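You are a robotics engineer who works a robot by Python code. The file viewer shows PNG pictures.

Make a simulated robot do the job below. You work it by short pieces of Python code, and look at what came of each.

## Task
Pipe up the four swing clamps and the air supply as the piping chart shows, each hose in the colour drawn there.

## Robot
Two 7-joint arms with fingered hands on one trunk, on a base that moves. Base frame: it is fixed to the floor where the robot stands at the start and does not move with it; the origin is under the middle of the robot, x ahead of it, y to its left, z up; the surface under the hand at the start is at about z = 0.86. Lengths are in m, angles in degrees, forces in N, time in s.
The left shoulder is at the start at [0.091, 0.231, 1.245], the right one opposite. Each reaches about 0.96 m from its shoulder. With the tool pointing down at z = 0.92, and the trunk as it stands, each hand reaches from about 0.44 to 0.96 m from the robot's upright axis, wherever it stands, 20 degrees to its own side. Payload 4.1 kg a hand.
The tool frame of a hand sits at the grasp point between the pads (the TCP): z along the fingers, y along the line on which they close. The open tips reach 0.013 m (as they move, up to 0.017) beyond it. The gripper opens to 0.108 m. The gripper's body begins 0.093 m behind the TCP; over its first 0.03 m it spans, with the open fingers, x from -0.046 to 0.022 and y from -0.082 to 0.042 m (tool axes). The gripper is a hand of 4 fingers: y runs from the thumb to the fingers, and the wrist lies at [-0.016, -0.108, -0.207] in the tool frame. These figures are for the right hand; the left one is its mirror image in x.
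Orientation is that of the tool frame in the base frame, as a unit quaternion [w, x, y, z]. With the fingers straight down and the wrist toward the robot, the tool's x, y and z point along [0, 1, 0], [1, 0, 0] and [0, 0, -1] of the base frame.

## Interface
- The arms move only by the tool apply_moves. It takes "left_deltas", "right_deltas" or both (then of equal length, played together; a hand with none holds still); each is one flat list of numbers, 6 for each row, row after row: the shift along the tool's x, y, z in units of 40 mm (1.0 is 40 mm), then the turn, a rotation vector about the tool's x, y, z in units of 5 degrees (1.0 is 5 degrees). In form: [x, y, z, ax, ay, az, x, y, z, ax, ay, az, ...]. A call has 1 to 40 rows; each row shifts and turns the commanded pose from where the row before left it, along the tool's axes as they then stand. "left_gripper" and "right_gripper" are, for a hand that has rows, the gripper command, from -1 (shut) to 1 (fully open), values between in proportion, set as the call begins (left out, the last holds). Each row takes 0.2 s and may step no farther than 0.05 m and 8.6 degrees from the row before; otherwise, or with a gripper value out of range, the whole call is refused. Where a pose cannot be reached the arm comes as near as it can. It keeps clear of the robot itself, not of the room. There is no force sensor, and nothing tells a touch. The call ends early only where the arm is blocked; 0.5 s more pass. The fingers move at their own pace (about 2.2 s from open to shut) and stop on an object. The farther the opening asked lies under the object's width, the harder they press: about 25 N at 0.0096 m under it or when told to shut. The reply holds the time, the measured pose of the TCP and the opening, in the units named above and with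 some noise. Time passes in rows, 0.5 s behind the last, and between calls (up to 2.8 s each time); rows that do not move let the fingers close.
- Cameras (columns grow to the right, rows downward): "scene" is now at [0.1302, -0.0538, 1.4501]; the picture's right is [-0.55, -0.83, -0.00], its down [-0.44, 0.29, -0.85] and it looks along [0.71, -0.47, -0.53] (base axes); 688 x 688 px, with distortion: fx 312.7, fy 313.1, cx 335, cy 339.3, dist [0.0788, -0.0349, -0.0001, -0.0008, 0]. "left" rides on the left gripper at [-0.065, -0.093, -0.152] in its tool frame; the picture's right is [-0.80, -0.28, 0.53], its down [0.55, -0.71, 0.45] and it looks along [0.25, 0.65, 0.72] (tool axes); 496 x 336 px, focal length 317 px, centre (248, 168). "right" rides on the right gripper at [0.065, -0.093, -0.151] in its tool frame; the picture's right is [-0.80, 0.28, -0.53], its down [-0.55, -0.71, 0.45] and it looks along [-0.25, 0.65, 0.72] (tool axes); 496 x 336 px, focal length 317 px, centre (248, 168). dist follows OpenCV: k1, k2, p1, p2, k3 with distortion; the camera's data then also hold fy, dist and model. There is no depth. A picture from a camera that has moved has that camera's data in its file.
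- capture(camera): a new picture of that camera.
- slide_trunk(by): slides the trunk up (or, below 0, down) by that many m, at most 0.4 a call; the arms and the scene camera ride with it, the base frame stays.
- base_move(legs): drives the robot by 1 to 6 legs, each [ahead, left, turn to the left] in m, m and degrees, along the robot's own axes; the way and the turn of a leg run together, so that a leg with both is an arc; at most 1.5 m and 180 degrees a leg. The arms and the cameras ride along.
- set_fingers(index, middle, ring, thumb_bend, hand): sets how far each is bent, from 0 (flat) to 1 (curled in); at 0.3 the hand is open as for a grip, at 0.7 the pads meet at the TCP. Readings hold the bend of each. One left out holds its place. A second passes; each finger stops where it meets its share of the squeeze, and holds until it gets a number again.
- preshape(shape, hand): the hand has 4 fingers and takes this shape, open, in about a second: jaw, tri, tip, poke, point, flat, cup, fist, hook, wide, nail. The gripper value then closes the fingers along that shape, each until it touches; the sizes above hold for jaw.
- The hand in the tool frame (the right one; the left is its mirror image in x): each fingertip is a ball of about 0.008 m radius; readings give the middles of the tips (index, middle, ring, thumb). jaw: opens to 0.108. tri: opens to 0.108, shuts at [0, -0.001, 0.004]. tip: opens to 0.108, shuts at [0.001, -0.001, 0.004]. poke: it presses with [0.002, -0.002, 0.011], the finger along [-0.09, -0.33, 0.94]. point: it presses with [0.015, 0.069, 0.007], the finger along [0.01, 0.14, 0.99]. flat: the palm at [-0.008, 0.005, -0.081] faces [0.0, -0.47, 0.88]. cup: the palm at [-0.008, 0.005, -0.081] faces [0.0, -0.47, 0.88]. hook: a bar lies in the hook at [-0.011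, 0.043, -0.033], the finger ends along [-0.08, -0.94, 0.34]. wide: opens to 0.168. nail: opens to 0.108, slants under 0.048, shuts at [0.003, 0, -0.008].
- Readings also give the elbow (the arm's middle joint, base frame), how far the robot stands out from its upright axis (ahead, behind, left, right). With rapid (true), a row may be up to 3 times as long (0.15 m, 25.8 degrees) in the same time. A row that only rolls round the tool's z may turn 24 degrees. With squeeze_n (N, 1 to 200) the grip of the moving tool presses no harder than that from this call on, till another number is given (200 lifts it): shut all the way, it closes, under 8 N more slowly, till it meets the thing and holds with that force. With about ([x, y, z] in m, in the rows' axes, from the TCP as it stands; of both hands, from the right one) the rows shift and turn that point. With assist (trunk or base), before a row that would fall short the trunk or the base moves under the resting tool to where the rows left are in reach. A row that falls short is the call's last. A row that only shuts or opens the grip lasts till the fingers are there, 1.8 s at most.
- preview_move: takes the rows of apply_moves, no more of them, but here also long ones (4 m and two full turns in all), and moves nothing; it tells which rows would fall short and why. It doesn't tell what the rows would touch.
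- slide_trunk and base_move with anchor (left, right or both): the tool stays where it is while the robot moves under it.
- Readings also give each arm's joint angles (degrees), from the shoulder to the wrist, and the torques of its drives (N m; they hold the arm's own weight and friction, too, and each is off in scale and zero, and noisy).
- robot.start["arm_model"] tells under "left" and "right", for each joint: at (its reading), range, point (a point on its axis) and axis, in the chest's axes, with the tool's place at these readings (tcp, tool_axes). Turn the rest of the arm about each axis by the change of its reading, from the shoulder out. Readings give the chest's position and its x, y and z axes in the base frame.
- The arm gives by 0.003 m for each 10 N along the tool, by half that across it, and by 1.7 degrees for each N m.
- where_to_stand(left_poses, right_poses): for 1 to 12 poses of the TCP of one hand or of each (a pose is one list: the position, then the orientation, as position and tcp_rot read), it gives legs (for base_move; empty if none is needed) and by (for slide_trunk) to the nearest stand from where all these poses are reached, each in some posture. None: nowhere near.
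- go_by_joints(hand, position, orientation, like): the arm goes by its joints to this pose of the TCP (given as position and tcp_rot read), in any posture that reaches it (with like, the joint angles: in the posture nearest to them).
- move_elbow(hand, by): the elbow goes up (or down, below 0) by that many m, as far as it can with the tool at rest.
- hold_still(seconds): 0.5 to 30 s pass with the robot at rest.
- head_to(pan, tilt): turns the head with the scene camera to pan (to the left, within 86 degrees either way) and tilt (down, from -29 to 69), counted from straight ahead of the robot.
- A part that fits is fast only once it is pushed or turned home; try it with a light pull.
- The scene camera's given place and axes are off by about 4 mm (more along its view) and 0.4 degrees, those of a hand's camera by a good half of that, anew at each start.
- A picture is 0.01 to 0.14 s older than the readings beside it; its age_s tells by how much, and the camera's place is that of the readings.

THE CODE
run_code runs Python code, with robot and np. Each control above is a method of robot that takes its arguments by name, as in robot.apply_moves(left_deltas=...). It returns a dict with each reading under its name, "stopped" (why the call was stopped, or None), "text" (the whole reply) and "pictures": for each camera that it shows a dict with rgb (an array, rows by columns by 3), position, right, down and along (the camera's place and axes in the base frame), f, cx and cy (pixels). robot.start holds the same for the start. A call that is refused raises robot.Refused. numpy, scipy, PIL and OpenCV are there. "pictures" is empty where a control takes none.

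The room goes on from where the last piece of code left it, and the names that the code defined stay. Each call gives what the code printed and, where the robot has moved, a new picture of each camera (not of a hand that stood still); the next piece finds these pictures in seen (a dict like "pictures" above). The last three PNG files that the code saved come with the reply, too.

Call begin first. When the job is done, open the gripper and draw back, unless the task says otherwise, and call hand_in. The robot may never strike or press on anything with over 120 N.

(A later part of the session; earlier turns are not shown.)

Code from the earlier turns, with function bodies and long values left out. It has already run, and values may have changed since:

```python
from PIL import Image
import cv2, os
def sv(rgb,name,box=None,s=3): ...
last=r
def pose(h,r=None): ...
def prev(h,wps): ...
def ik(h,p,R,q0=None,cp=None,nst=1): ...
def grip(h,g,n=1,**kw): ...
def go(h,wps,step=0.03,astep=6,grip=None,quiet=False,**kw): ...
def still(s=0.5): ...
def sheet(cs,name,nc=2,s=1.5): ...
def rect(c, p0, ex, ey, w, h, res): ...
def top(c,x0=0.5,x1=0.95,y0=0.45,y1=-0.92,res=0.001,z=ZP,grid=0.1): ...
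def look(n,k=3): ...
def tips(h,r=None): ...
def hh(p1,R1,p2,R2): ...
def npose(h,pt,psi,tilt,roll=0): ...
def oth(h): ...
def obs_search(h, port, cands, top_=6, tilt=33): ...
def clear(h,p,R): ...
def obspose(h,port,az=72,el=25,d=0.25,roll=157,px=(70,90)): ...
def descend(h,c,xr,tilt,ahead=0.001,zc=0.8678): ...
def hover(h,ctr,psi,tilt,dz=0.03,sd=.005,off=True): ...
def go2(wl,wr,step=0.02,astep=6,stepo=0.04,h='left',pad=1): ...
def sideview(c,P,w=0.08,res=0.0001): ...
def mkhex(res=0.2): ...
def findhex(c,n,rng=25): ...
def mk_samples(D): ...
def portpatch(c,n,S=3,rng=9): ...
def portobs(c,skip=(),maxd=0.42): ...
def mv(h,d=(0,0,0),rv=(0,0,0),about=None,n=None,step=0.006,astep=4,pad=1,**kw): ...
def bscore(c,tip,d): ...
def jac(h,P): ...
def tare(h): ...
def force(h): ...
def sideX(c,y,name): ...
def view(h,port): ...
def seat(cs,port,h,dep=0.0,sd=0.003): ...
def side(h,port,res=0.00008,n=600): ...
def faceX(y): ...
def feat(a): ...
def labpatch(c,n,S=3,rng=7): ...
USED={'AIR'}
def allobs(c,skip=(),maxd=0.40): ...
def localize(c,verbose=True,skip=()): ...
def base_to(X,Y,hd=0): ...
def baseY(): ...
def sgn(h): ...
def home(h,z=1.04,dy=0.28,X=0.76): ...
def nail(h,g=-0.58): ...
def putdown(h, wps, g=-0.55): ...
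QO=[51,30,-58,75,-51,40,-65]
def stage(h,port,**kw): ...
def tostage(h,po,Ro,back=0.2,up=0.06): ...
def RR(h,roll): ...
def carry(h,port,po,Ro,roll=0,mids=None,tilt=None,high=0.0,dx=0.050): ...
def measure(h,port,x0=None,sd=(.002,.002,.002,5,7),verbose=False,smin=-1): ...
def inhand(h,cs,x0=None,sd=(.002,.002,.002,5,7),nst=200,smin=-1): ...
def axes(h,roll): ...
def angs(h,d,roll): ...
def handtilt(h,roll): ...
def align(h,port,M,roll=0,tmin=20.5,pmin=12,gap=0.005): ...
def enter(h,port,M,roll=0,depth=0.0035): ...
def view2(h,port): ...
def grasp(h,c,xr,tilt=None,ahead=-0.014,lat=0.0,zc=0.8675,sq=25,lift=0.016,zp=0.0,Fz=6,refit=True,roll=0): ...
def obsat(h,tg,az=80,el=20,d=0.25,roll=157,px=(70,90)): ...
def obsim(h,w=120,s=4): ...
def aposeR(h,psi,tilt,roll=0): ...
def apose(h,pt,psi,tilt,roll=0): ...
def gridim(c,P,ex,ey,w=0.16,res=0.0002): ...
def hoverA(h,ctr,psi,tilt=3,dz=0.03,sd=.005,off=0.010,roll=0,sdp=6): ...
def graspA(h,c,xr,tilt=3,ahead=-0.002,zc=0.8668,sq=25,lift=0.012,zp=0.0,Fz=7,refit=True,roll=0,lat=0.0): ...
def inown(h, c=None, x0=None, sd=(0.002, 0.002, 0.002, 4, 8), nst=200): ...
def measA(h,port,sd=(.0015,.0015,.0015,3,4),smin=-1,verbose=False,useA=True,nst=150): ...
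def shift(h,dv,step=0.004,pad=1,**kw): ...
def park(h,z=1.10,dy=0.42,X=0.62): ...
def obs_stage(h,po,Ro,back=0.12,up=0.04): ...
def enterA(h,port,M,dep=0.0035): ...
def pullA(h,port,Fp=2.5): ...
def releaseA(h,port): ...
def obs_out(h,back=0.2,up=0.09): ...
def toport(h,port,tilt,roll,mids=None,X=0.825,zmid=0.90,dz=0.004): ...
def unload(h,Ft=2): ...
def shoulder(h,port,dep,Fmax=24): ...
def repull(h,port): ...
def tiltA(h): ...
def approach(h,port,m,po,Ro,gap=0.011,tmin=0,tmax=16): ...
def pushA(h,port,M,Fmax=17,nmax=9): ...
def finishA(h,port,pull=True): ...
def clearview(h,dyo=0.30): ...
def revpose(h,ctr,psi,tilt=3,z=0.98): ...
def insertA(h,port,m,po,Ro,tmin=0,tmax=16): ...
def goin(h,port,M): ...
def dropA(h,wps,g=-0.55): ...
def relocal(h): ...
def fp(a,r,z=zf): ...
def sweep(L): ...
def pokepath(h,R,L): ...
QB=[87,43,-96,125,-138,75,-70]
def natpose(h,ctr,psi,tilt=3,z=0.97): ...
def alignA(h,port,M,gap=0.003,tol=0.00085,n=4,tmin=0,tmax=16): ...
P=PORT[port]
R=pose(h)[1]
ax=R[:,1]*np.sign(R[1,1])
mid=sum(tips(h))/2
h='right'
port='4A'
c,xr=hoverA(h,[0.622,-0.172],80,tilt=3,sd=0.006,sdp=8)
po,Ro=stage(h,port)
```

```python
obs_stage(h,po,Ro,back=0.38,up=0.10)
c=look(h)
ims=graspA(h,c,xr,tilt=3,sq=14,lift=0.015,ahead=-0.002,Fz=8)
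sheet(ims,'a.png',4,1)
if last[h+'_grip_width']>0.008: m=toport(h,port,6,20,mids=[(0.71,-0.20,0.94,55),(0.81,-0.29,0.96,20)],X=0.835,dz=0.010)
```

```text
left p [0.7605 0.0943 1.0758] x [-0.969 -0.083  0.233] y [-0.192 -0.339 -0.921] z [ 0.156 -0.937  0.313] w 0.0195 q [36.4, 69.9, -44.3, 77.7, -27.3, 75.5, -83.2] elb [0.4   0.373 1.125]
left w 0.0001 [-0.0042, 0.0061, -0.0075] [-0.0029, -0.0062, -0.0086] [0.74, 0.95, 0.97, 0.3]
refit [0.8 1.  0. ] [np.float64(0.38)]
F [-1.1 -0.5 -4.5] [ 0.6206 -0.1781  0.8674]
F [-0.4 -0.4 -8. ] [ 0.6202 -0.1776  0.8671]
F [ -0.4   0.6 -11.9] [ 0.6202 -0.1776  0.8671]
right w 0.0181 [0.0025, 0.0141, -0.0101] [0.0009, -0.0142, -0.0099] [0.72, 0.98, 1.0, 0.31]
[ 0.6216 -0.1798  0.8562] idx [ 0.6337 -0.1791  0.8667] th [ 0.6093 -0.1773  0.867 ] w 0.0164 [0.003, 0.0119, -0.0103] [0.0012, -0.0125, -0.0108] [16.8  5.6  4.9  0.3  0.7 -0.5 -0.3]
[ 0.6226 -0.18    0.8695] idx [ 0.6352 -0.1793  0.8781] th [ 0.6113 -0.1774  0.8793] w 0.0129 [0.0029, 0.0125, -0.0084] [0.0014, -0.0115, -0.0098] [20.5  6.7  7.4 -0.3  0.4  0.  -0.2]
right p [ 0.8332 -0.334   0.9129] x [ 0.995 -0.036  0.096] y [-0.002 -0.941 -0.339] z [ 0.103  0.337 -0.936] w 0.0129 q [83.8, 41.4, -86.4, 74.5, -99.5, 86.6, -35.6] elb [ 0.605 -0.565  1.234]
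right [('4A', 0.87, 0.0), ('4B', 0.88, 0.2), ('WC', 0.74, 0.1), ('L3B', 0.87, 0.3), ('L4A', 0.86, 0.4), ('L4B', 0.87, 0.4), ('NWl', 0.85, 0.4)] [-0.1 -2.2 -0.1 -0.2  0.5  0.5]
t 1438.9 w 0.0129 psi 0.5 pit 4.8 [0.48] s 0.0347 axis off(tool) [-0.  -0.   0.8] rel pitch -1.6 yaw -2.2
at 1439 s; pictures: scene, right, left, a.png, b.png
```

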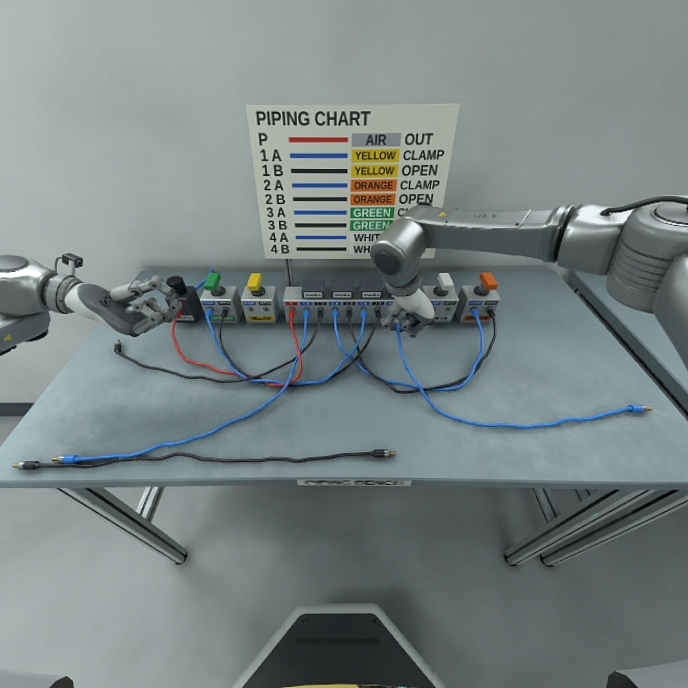

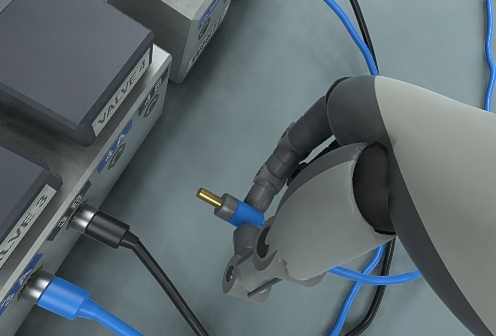

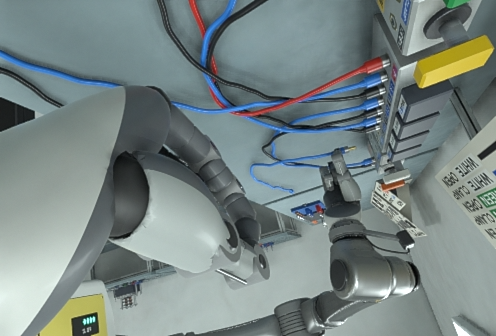

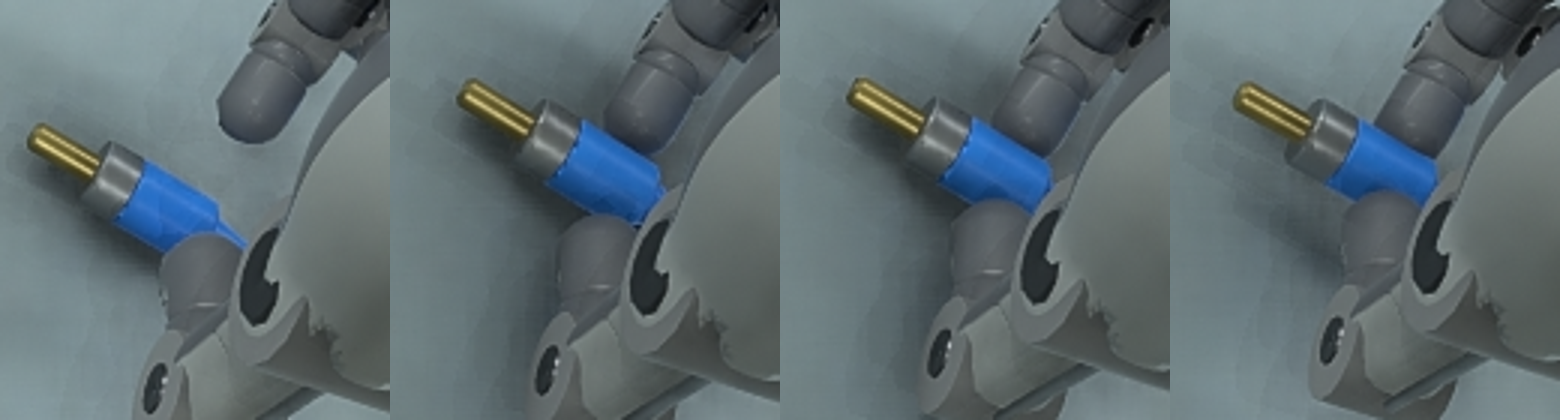

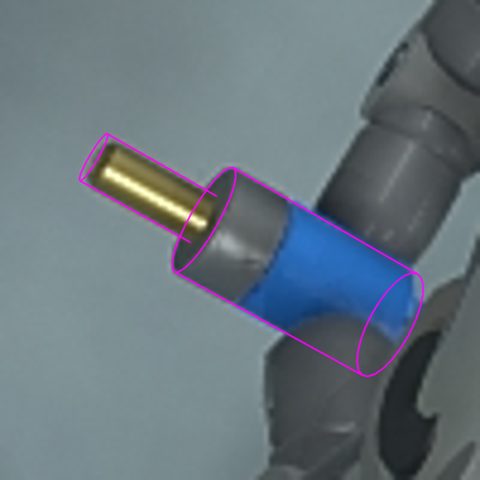

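```python
m=relocal(h);M=insertA(h,port,m,po,Ro,tmin=2.5)
```

```text
right [('4A', 0.87, 0.0), ('4B', 0.89, 0.3), ('WC', 0.74, 0.2), ('L3B', 0.87, 0.3), ('L4A', 0.86, 0.4), ('L4B', 0.87, 0.4), ('NWl', 0.85, 0.4)] [-0.1 -2.2 -0.  -0.2  0.6  0.6]
t 1438.9 w 0.0129 psi 0.6 pit 5.0 [0.47] s 0.0347 axis off(tool) [-0.  -0.   0.6] rel pitch -1.5 yaw -2.4
t 1443.1 w 0.0129 ERR [-10.9  -0.8  -1. ] psi 0.3 pit 2.6 [0.41 0.43] s 0.0345 off [-0.   0.5  1.9] rel p -0.8 y -2.6 lm 7
t 1444.2 w 0.0129 ERR [-3.6 -0.1 -0.3] psi 0.2 pit 1.8 [0.41 0.41] s 0.0347 off [-0.   0.3  1.6] rel p -1.5 y -2.2 lm 4
tilt 2.2
enter F [ 1.4  0.2 -0.1] [7.2 0.3 0.1]
t 1445.6 w 0.0112 ERR [ 2.6 -0.1  0.2] psi -0.4 pit 2.4 [0.37 0.33] s 0.0347 off [0.  0.6 0.6] rel p -0.7 y -2.0 lm 4
 push F [3.  0.2 0.1] to go 6.1 [-0.6 -1. ] 0.0099
 push F [5.7 1.7 0.4] to go 3.1 [-0.8  0. ] 0.0099
 push F [9.8 1.5 0.2] to go 2.3 [-0.1 -0.4] 0.0099
 push F [10.7  1.3 -0.8] to go -1.8 [-0.5  0.3] 0.0102
 push F [13.2  1.8 -1.9] to go -2.2 [-1.3  0.2] 0.0102
 push F [16.2  2.2 -1.4] to go -2.5 [-1.2  0.6] 0.0101
at 1450 s; pictures: scene, right, left, a.png, b.png
```

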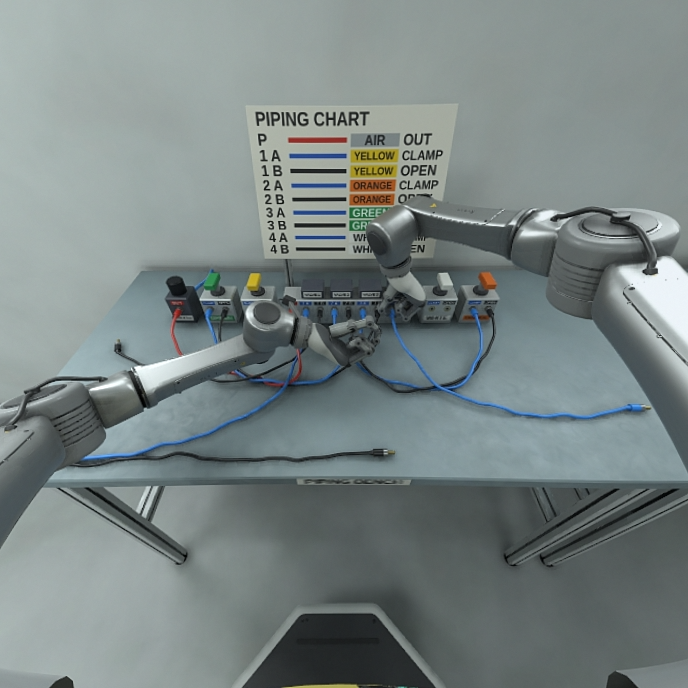

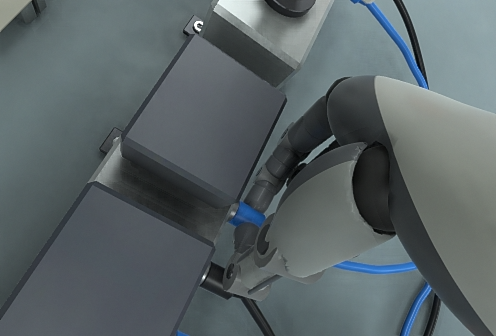

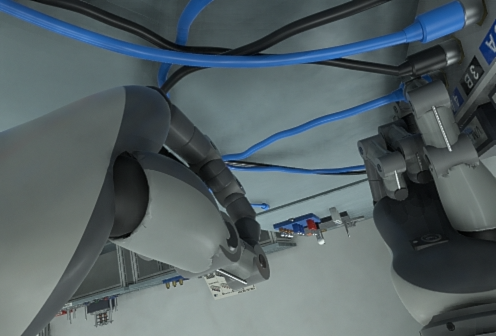

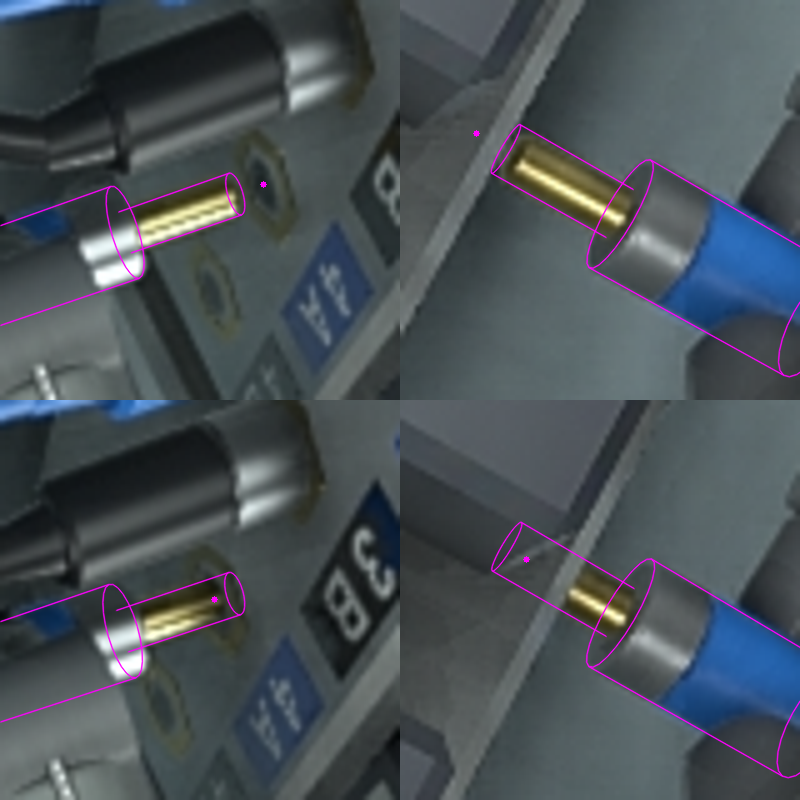

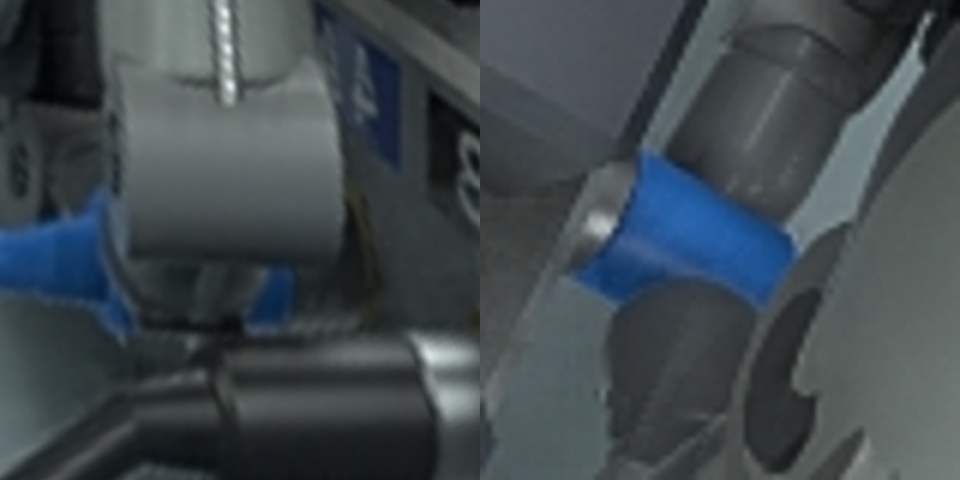

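```python
finishA(h,port);c=clearview(h,dyo=0.2)
h='left'
for bx,by,bz in ((0.15,-0.66,1.224),(0.15,-0.72,1.224),(0.12,-0.68,1.224),(0.15,-0.68,1.30)):
    cp=[bx,by,bz];out=[]
    for pt,psi,roll in (([0.557,-0.272,0.868],-90,0),([0.557,-0.272,0.95],-90,0),([0.66,-0.4,0.95],-60,8),([0.825,-0.477,0.915],0,20),([0.9,-0.477,0.911],0,20),([0.655,-0.79,0.868],-80,0),([0.9,-0.439,0.911],0,20)):
        k=ik(h,*apose(h,pt,psi,9,roll),q0=QB,cp=cp);out.append((float(k[0]),float(k[2])))
    po,Ro=obspose(h,'WC',az=72,el=20,d=0.26);k=ik('right',po,Ro,q0=QO,cp=cp);print(cp,out,'obs',k[0],k[2])
```

```text
pull F [ 9.3  1.8 -1.4] [-0.5  0.  -0.1]
 pull F [-3.   1.5 -0.4] [-1.5  1.8  1.1]
held True
right w 0.0199 [0.0044, 0.0154, -0.0089] [0.0006, -0.0157, -0.0099] [0.71, 1.0, 1.0, 0.31]
gap -0.7 mm psi -0.1 pit 0.0 [0.43] [-16.5   0.1  -0.4]
right p [ 0.721  -0.5599  1.0793] x [-0.409  0.906 -0.11 ] y [0.874 0.424 0.237] z [ 0.261  0.001 -0.965] w 0.0199 q [17.2, 91.1, -16.4, 134.8, 58.2, -46.8, 36.1] elb [ 0.292 -0.817  1.225]
[0.15, -0.66, 1.224] [(0.0, 18.0), (0.0, 14.0), (0.0, 19.0), (0.0, 39.0), (0.0, 39.0), (0.0, 35.0), (0.0, 40.0)] obs 0.0 47.0
[0.15, -0.72, 1.224] [(0.0, 26.0), (0.0, 23.0), (0.0, 21.0), (0.0, 40.0), (0.0, 40.0), (0.0, 32.0), (0.0, 41.0)] obs 0.0 41.0
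[0.12, -0.68, 1.224] [(0.0, 25.0), (0.0, 21.0), (0.0, 25.0), (0.0, 39.0), (0.0, 39.0), (0.0, 36.0), (0.0, 40.0)] obs 0.0 43.0
[0.15, -0.68, 1.3] [(0.0, 21.0), (0.0, 20.0), (0.0, 23.0), (0.0, 43.0), (0.0, 44.0), (0.0, 26.0), (0.0, 45.0)] obs 0.0 41.0
at 1463 s; pictures: scene, right, left, a.png, b.png
```

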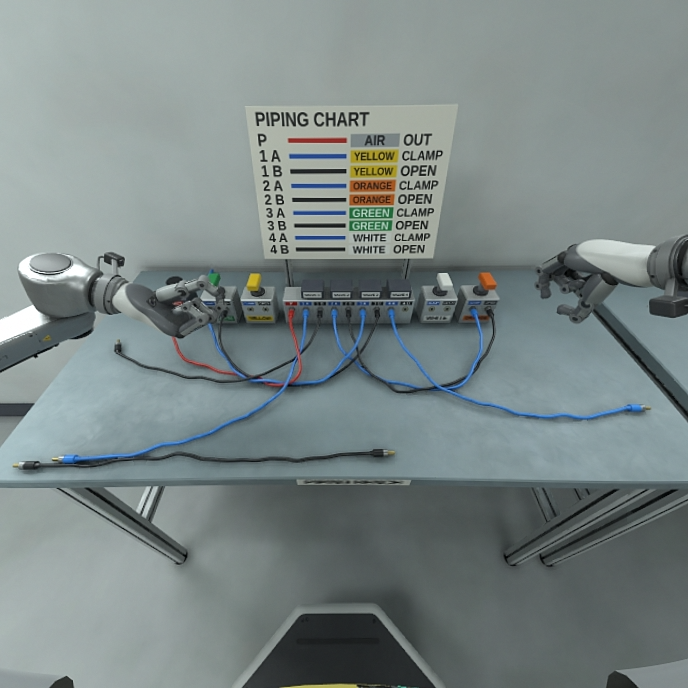

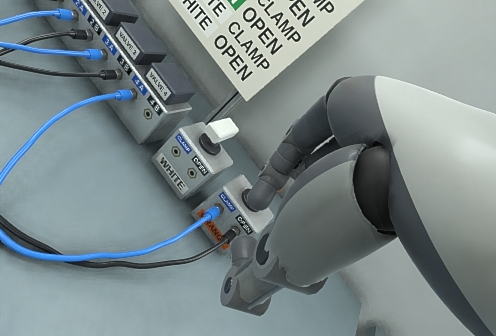

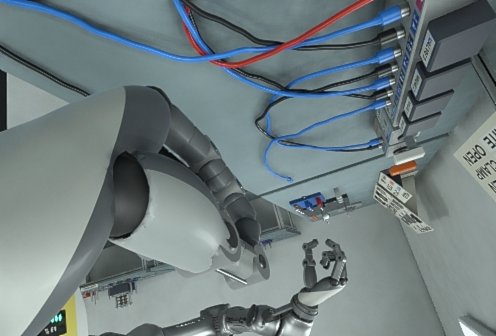

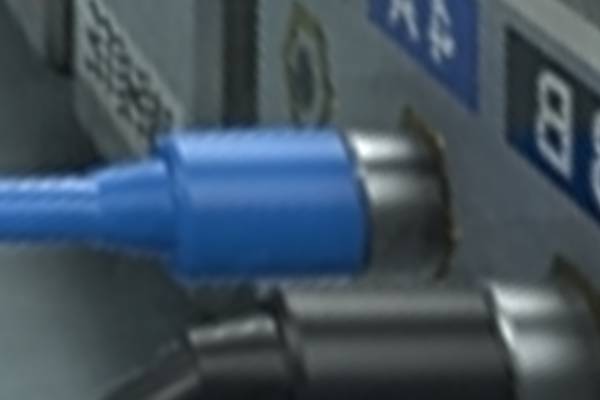

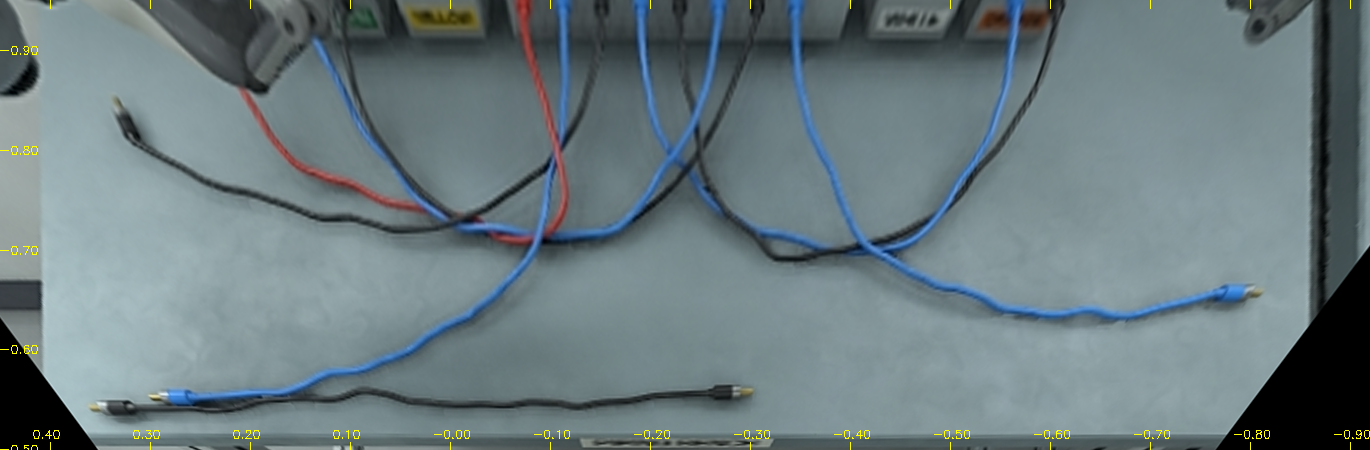

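```python
p,R=apose('right',[0.80,-0.17,1.04],90,0);print(hh(*pose('left'),p,R),clear('right',p,R))
go('right',[(p,R)],step=0.04,quiet=True);grip('right',-0.83,2,squeeze_n=5);still()
B=look('left',3);m_=sum(tips('right'))/2;print(B['position'],m_)
n=800;im=rect(B,m_+[0.01,0,0.04],[1,0,0],[0,0,-1],n,n,0.0002).copy()
def px(l,z): return (int(n/2+(l-0.01)/0.0002),int(n/2-(z-0.04)/0.0002))
for roll,col in ((17,(255,0,0)),(20,(255,255,0))):
    a=np.radians(roll)
    for L in (0.062,-0.038):
        cv2.circle(im,px(L*np.cos(a),L*np.sin(a)-0.002),int(0.00665/0.0002),col,1)
cv2.circle(im,px(0,-0.002),33,(0,255,0),1)
Image.fromarray(im).save('a.png')
```

```text
0.114 [0.15  0.093 0.146]
!! off by 0.0041 0.4 ["right joints allow a turn about the tool's z of: [100.0, -180.0]"]
right w 0.01 [0.0029, 0.0127, -0.007] [0.0015, -0.0137, -0.0093] [0.72, 0.93, 0.95, 0.3]
[0.8013 0.1856 1.1179] [ 0.8011 -0.1662  1.0407]
at 1469 s; pictures: scene, right, a.png
```

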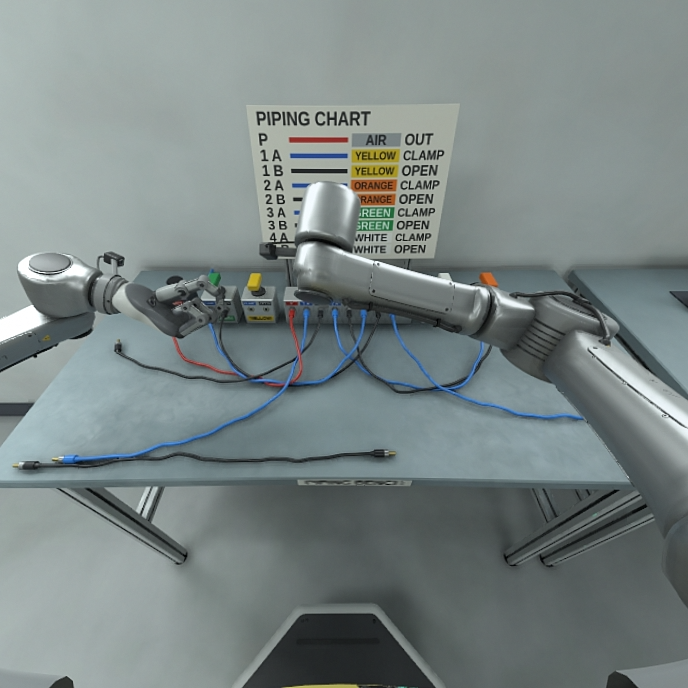

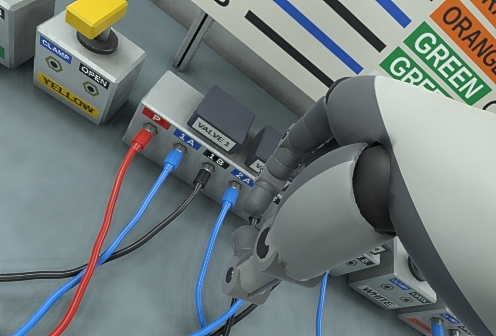

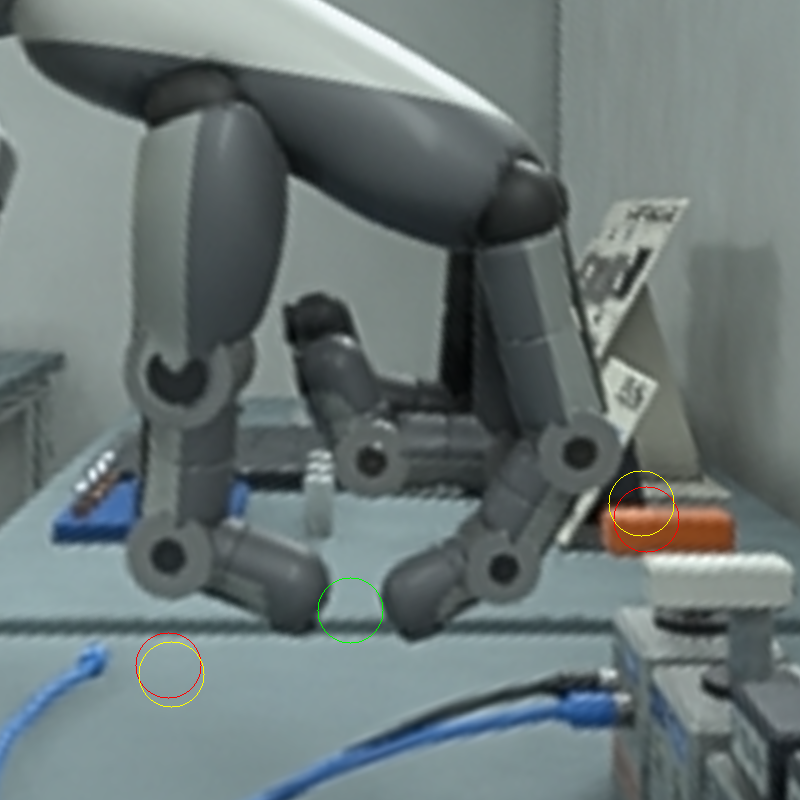

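```python
import inspect
home('left',z=1.08,dy=0.3,X=0.72)
home('right',z=1.08,dy=0.3,X=0.72)
c=look('scene');Image.fromarray(top(c)).save('a.png')
base_to(0.15,-0.70)
c=look('scene');Image.fromarray(top(c)).save('b.png')
print(USED)
```

```text
left p [0.72   0.1029 1.0795] x [0.41  0.905 0.108] y [ 0.874 -0.424  0.236] z [ 0.26  -0.003 -0.966] w 0.0001 q [42.3, 91.1, -43.7, 139.2, 48.6, -49.0, 50.5] elb [0.336 0.408 1.25 ]
right p [ 0.7198 -0.4977  1.0795] x [-0.407  0.907 -0.108] y [0.876 0.421 0.236] z [ 0.26   0.002 -0.966] w 0.01 q [37.7, 89.8, -39.3, 139.4, 47.8, -50.5, 50.1] elb [ 0.338 -0.807  1.243]
base [ 0.1553 -0.7024] 0.3
{'GO', '2A', 'OC', '2B', 'P', '4A', 'OO', '1A', 'AIR', '1B', '3B', 'GC', '3A'}
at 1478 s; pictures: scene, right, left, a.png, b.png
```

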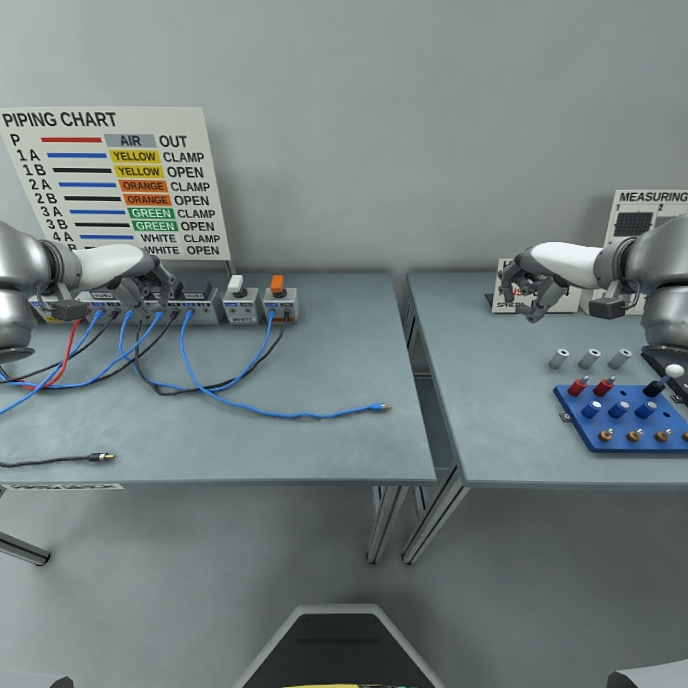

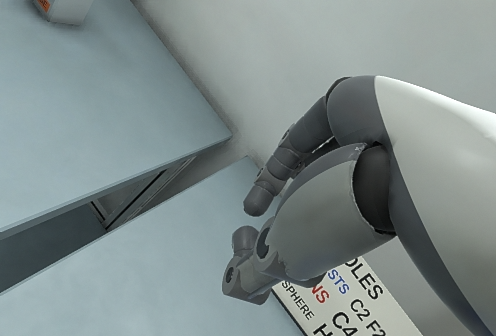

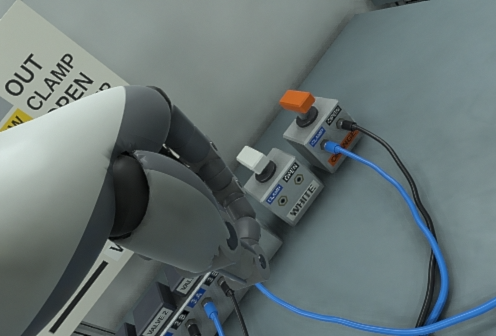

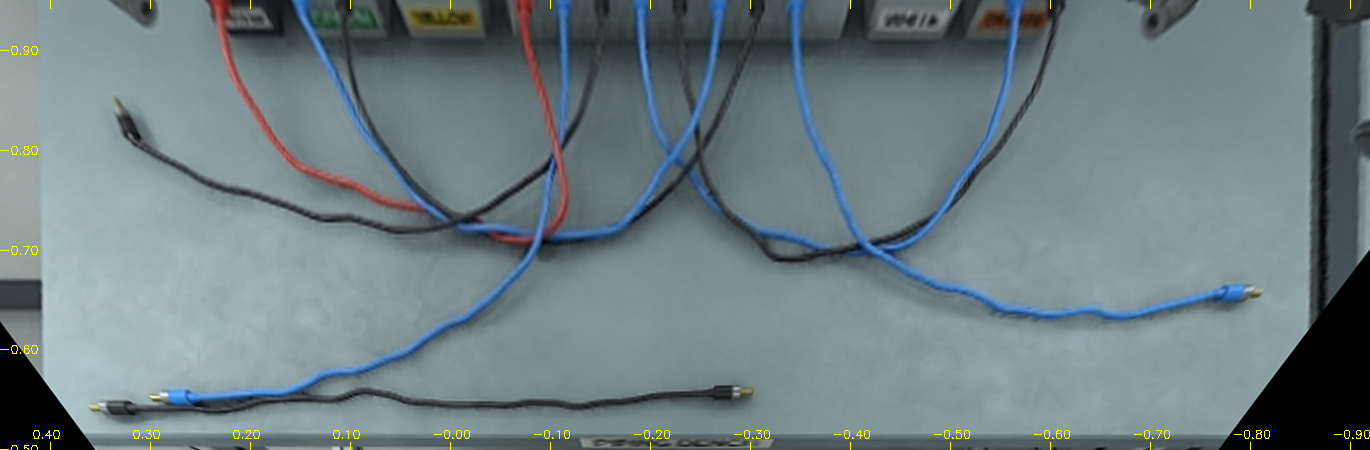

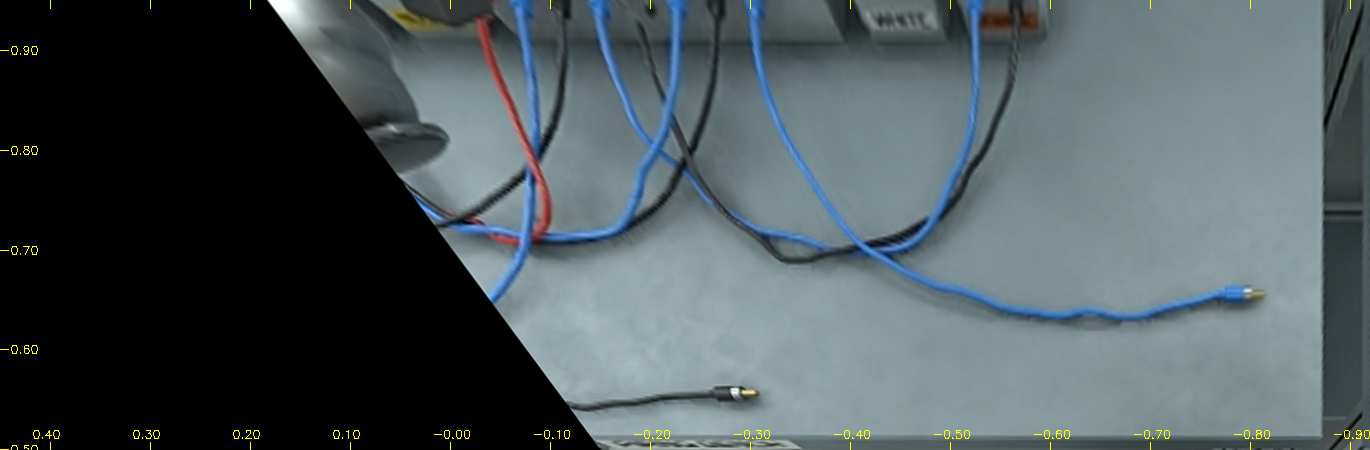

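```python
h='left';port='WO'
natpose(h,[0.557,-0.275],-90,z=1.0)
nail(h)
c,xr=hoverA(h,[0.557,-0.275],-90,tilt=8)
po,Ro=stage(h,port)
print(prev(h,[apose(h,[0.557,-0.275,0.868],-90,8),apose(h,[0.62,-0.38,0.93],-70,7,5),apose(h,[0.72,-0.47,0.95],-35,9,12),apose(h,[0.83,-0.477,0.92],0,12,20),apose(h,[0.895,-0.477,0.911],0,12,20)])['text'])
```

```text
(np.float64(0.0), array([  50.,  119.,  -72.,  130., -106.,   28., -138.]), np.float64(14.0), array([ 0.2 , -0.11,  1.38])) 0.604
left p [ 0.5569 -0.273   0.992 ] x [-0.     0.998 -0.056] y [1.    0.001 0.003] z [ 0.003 -0.056 -0.998] w 0.0001 q [44.8, 120.3, -67.8, 129.3, -104.4, 25.5, -138.3] elb [ 0.203 -0.119  1.385]
left w 0.0236 [-0.0013, 0.0188, -0.0079] [-0.0003, -0.0198, -0.0086] [0.7, 0.93, 0.95, 0.3]
left p [ 0.5477 -0.273   0.889 ] x [ 0.001  0.99  -0.139] y [ 1.    -0.002 -0.006] z [-0.006 -0.139 -0.99 ] w 0.0236 q [39.9, 110.0, -75.1, 126.2, -131.3, 18.6, -115.6] elb [ 0.246 -0.094  1.334]
[  0.5597  -0.2731   0.868  -89.2685   0.    ] [np.float64(0.38)]
obs [ 0.7734 -0.5316  0.9739] [0.023 0.097 0.224] (np.float64(0.0), array([ 50.,  25., -61.,  74., -53.,  36., -65.]), np.float64(48.0)) 0.079
every row is in reach
left fingertips at the last pose, as now bent (base frame): [[0.671, -0.748, 0.904], [0.65, -0.749, 0.949], [0.631, -0.743, 0.955], [0.656, -0.781, 0.918]]
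at 1485 s; pictures: scene, left, a.png
```

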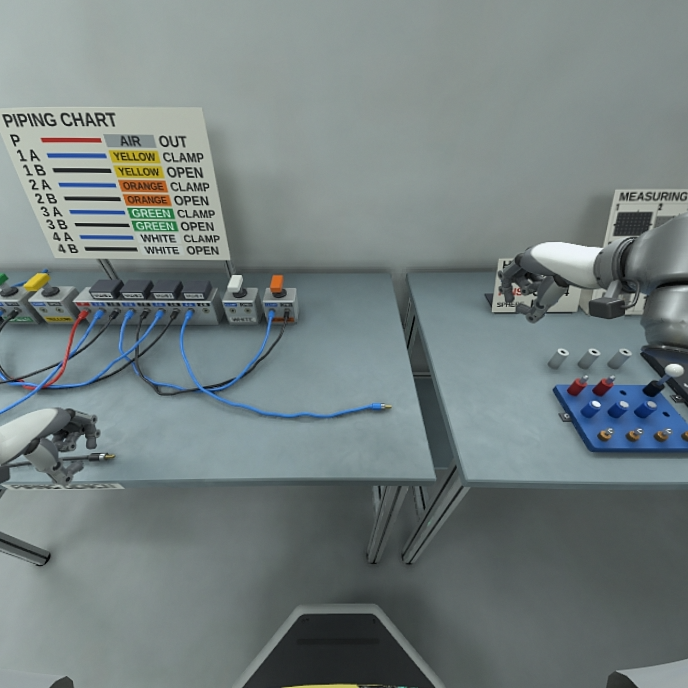

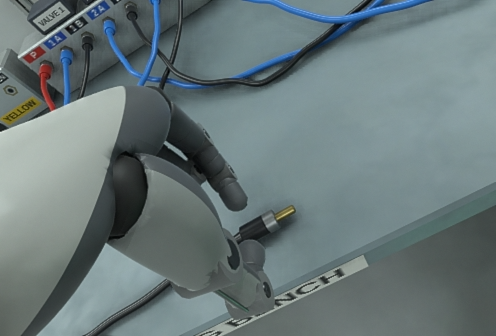

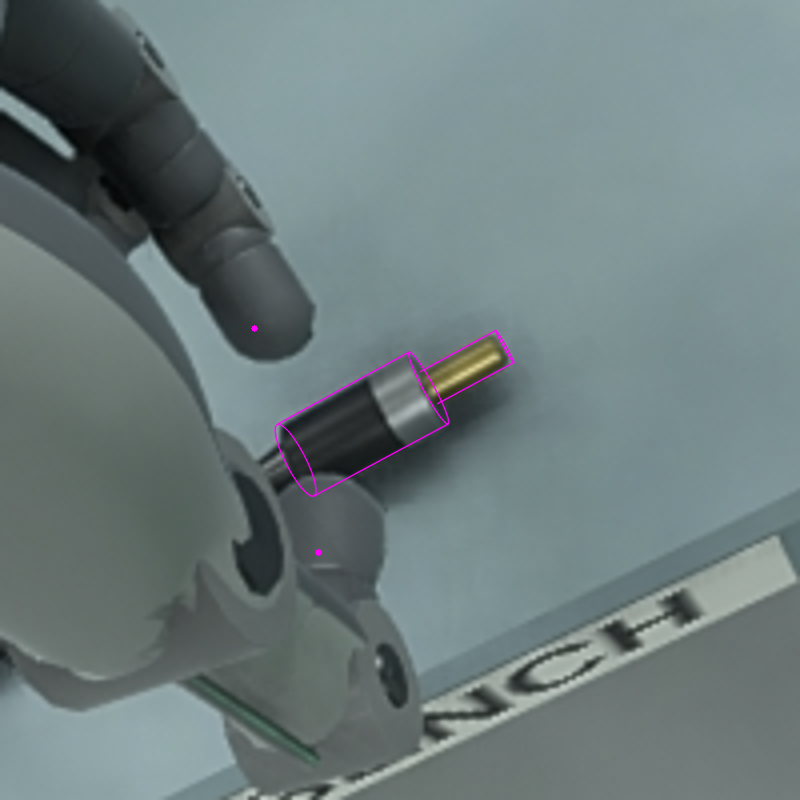

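```python
obs_stage(h,po,Ro,back=0.3,up=0.09)
c=look(h)
ims=graspA(h,c,xr,tilt=8,sq=14,lift=0.015,ahead=-0.002,Fz=8)
sv(sheet(ims) if 'sheet' in globals() else ims[-1],'a.png',s=1)
if last[h+'_grip_width']>0.008:
    m=toport(h,port,12,20,mids=[(0.575,-0.36,0.905,-85),(0.62,-0.44,0.93,-62),(0.70,-0.475,0.95,-30),(0.78,-0.477,0.945,-8)],X=0.83,dz=0.01)
```

```text
right p [ 0.7629 -0.8308  1.0629] x [ 0.97  -0.089 -0.224] y [-0.181  0.342 -0.922] z [0.159 0.936 0.315] w 0.0101 q [44.3, 63.4, -56.5, 92.1, -29.1, 51.5, -77.8] elb [ 0.449 -1.242  1.117]
right w 0.0 [0.004, 0.0044, -0.0065] [0.0023, -0.0066, -0.0089] [0.74, 0.95, 0.97, 0.29]
refit [0.7 1.2 0. ] [np.float64(0.37)]
F [-1.7  0.5 -1.2] [ 0.5607 -0.2693  0.8689]
F [-1.4  0.4 -6. ] [ 0.5605 -0.2698  0.869 ]
F [ -1.7  -0.2 -10. ] [ 0.5616 -0.2702  0.8694]
left w 0.0137 [-0.0036, 0.0132, -0.0097] [-0.0007, -0.0138, -0.0102] [0.72, 0.96, 0.98, 0.3]
[ 0.5612 -0.27    0.8588] idx [ 0.5731 -0.2713  0.8685] th [ 0.5496 -0.2708  0.8684] w 0.0132 [-0.0029, 0.0119, -0.0094] [-0.002, -0.0116, -0.0094] [ 2.9 13.6  4.2  0.6  0.1  0.3  0. ]
[ 0.5605 -0.2691  0.871 ] idx [ 0.5734 -0.2699  0.8791] th [ 0.5473 -0.2684  0.8793] w 0.0115 [-0.0021, 0.0129, -0.0079] [-0.0003, -0.0131, -0.0084] [ 5.4 14.   6.1  0.1  0.2 -0.3  0.1]
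Traceback (most recent call last):
  File "code179", line 4, in <module>
    sv(sheet(ims) if 'sheet' in globals() else ims[-1],'a.png',s=1)
       ~~~~~^^^^^
TypeError: sheet() missing 1 required positional argument: 'name'
at 1497 s; pictures: scene, right, left
```

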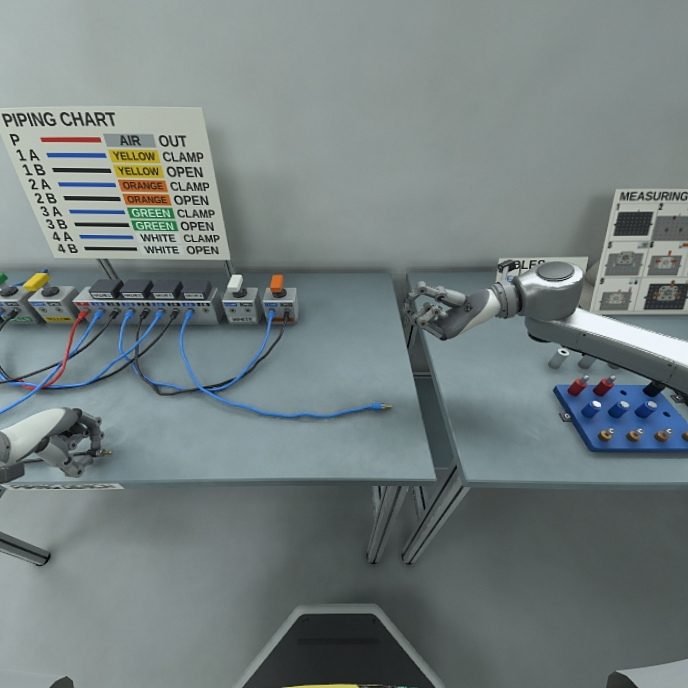

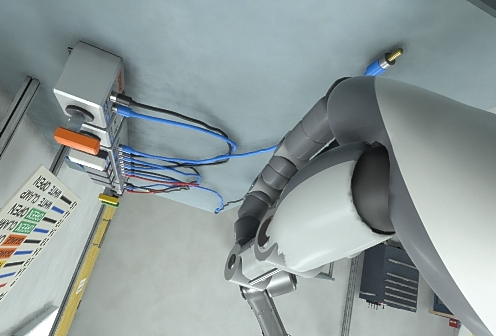

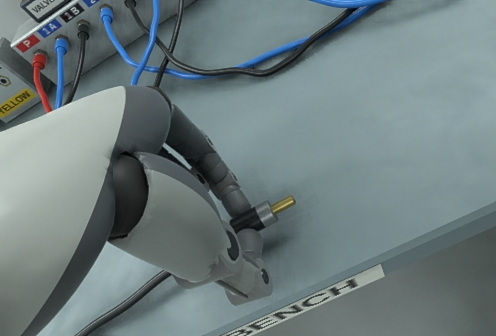

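```python
sheet(ims,'a.png')
if last[h+'_grip_width']>0.008:
    m=toport(h,port,12,20,mids=[(0.575,-0.36,0.905,-85),(0.62,-0.44,0.93,-62),(0.70,-0.475,0.95,-30),(0.78,-0.477,0.945,-8)],X=0.83,dz=0.01)
```

```text
left p [ 0.8288 -0.4781  0.9107] x [-0.978 -0.073 -0.195] y [-0.002  0.94  -0.341] z [ 0.208 -0.333 -0.92 ] w 0.0108 q [64.6, 49.2, -58.8, 84.3, -120.7, 96.7, -40.6] elb [ 0.553 -0.257  1.156]
left [('4B', 0.9, 0.1), ('WC', 0.92, 0.2), ('WO', 0.94, 0.4), ('LWC', 0.88, 0.2), ('LWO', 0.9, 0.3), ('LOC', 0.9, 0.3), ('NWl', 0.9, 0.1), ('NWr', 0.93, 0.2)] [ 0.5 -0.5  0.4  0.7  0.1 -4.1]
t 1501.7 w 0.0108 psi 2.0 pit 3.0 [0.46] s 0.0333 axis off(tool) [-0.1  0.2 -0.4] rel pitch -8.7 yaw 0.8
at 1502 s; pictures: scene, left, a.png, b.png
```

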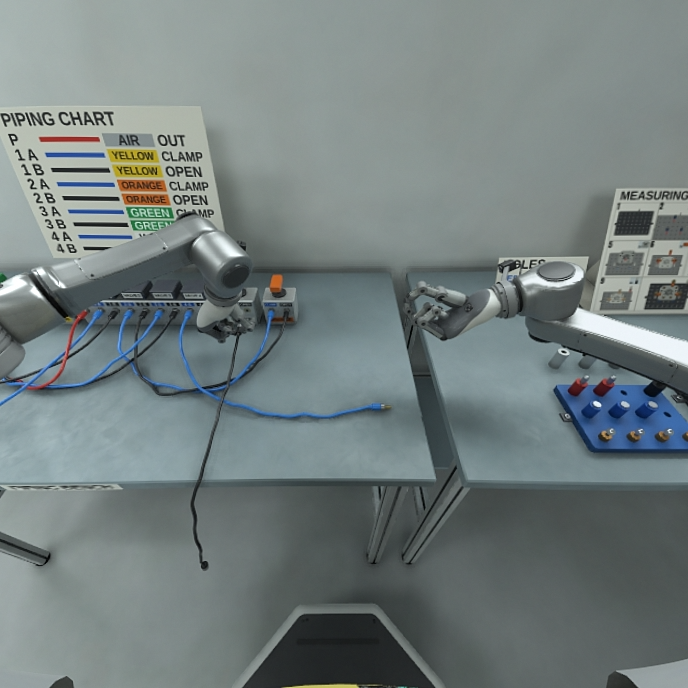

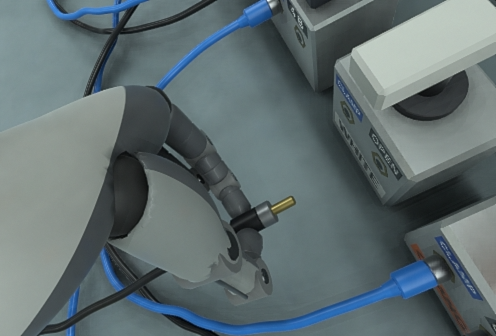

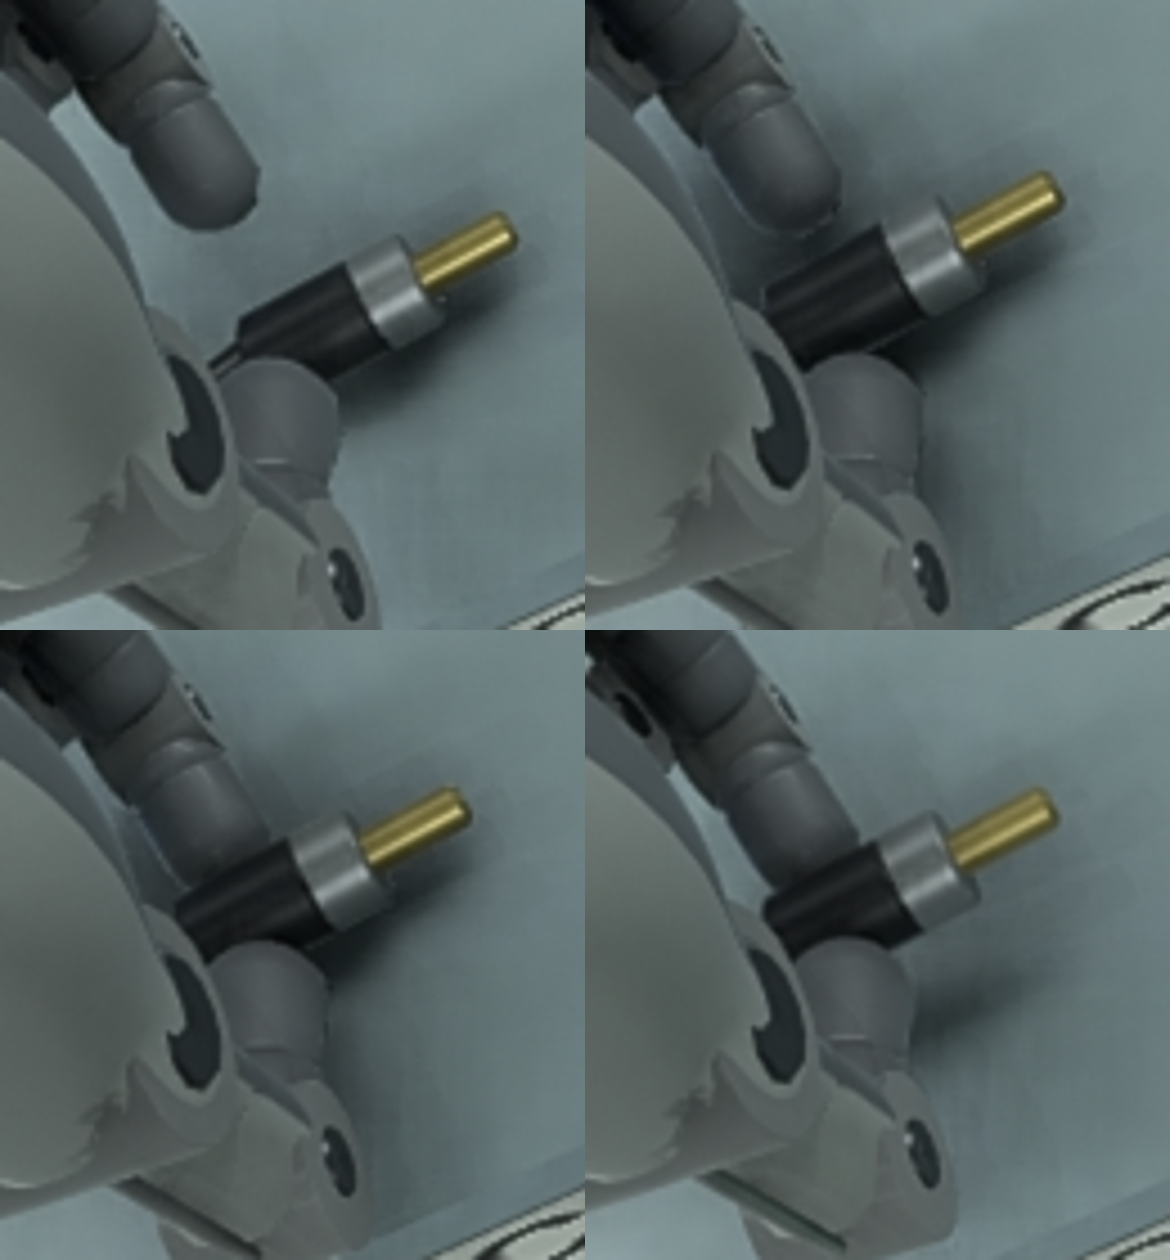

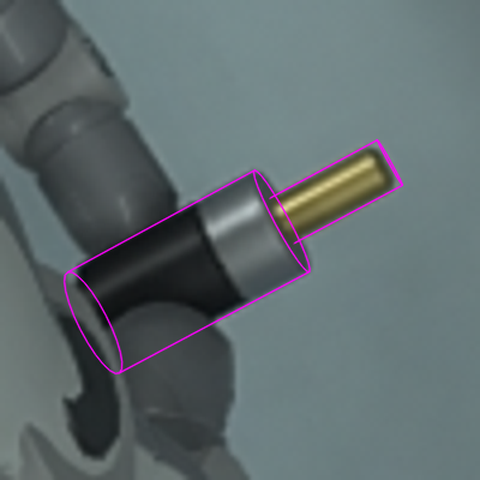

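```python
m=relocal(h); M=insertA(h,port,m,po,Ro,tmin=12)
```

```text
left [('4B', 0.9, 0.1), ('WC', 0.92, 0.1), ('WO', 0.94, 0.3), ('LWC', 0.87, 0.4), ('LWO', 0.89, 0.4), ('LOC', 0.89, 0.3), ('NWl', 0.89, 0.3), ('NWr', 0.92, 0.3)] [ 0.4 -0.4  0.5  1.   0.5 -3.9]
t 1501.7 w 0.0108 psi 1.9 pit 2.6 [0.46] s 0.0334 axis off(tool) [-0.1  0.1 -0.4] rel pitch -9.1 yaw 0.8
t 1512.2 w 0.0094 ERR [-11.7  -0.2   0.6] psi -0.7 pit 4.9 [0.38 0.44] s 0.0329 off [0.1 1.2 1.2] rel p -7.9 y -0.9 lm 6
t 1513.8 w 0.0094 ERR [-3.3 -0.9 -0.1] psi -0.7 pit 5.5 [0.36 0.46] s 0.0335 off [0.  0.7 0.4] rel p -7.4 y -1.1 lm 6
t 1515.0 w 0.0094 ERR [-2.6 -0.3 -0.4] psi -1.1 pit 5.4 [0.36 0.44] s 0.0331 off [0.  0.9 0.5] rel p -7.7 y -1.6 lm 6
tilt 11.9
enter F [ 0.6  0.7 -0.2] [ 4.2  1.8 -0.1]
t 1516.9 w 0.0110 ERR [ 2.8 -0.9  0.5] psi -2.2 pit 5.5 [0.34 0.4 ] s 0.0334 off [-0.   0.1 -0.2] rel p -7.9 y -2.5 lm 3
 push F [ 4.6 -0.8  0.9] to go 7.9 [2.6 1.2] 0.0097
 push F [ 6.4 -0.2  0.2] to go 5.3 [3.4 1.9] 0.0095
 push F [13.3  0.3 -0.7] to go 3.4 [2.9 1.6] 0.0094
 push F [16.1  0.3 -1.3] to go 2.5 [2.4 1.6] 0.0097
 push F [12.5  0.2 -0.8] to go -1.8 [1.7 1. ] 0.01
 push F [16.   0.7 -1.5] to go -1.8 [1.9 1.4] 0.0092
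at 1523 s; pictures: scene, right, left, a.png, b.png
```

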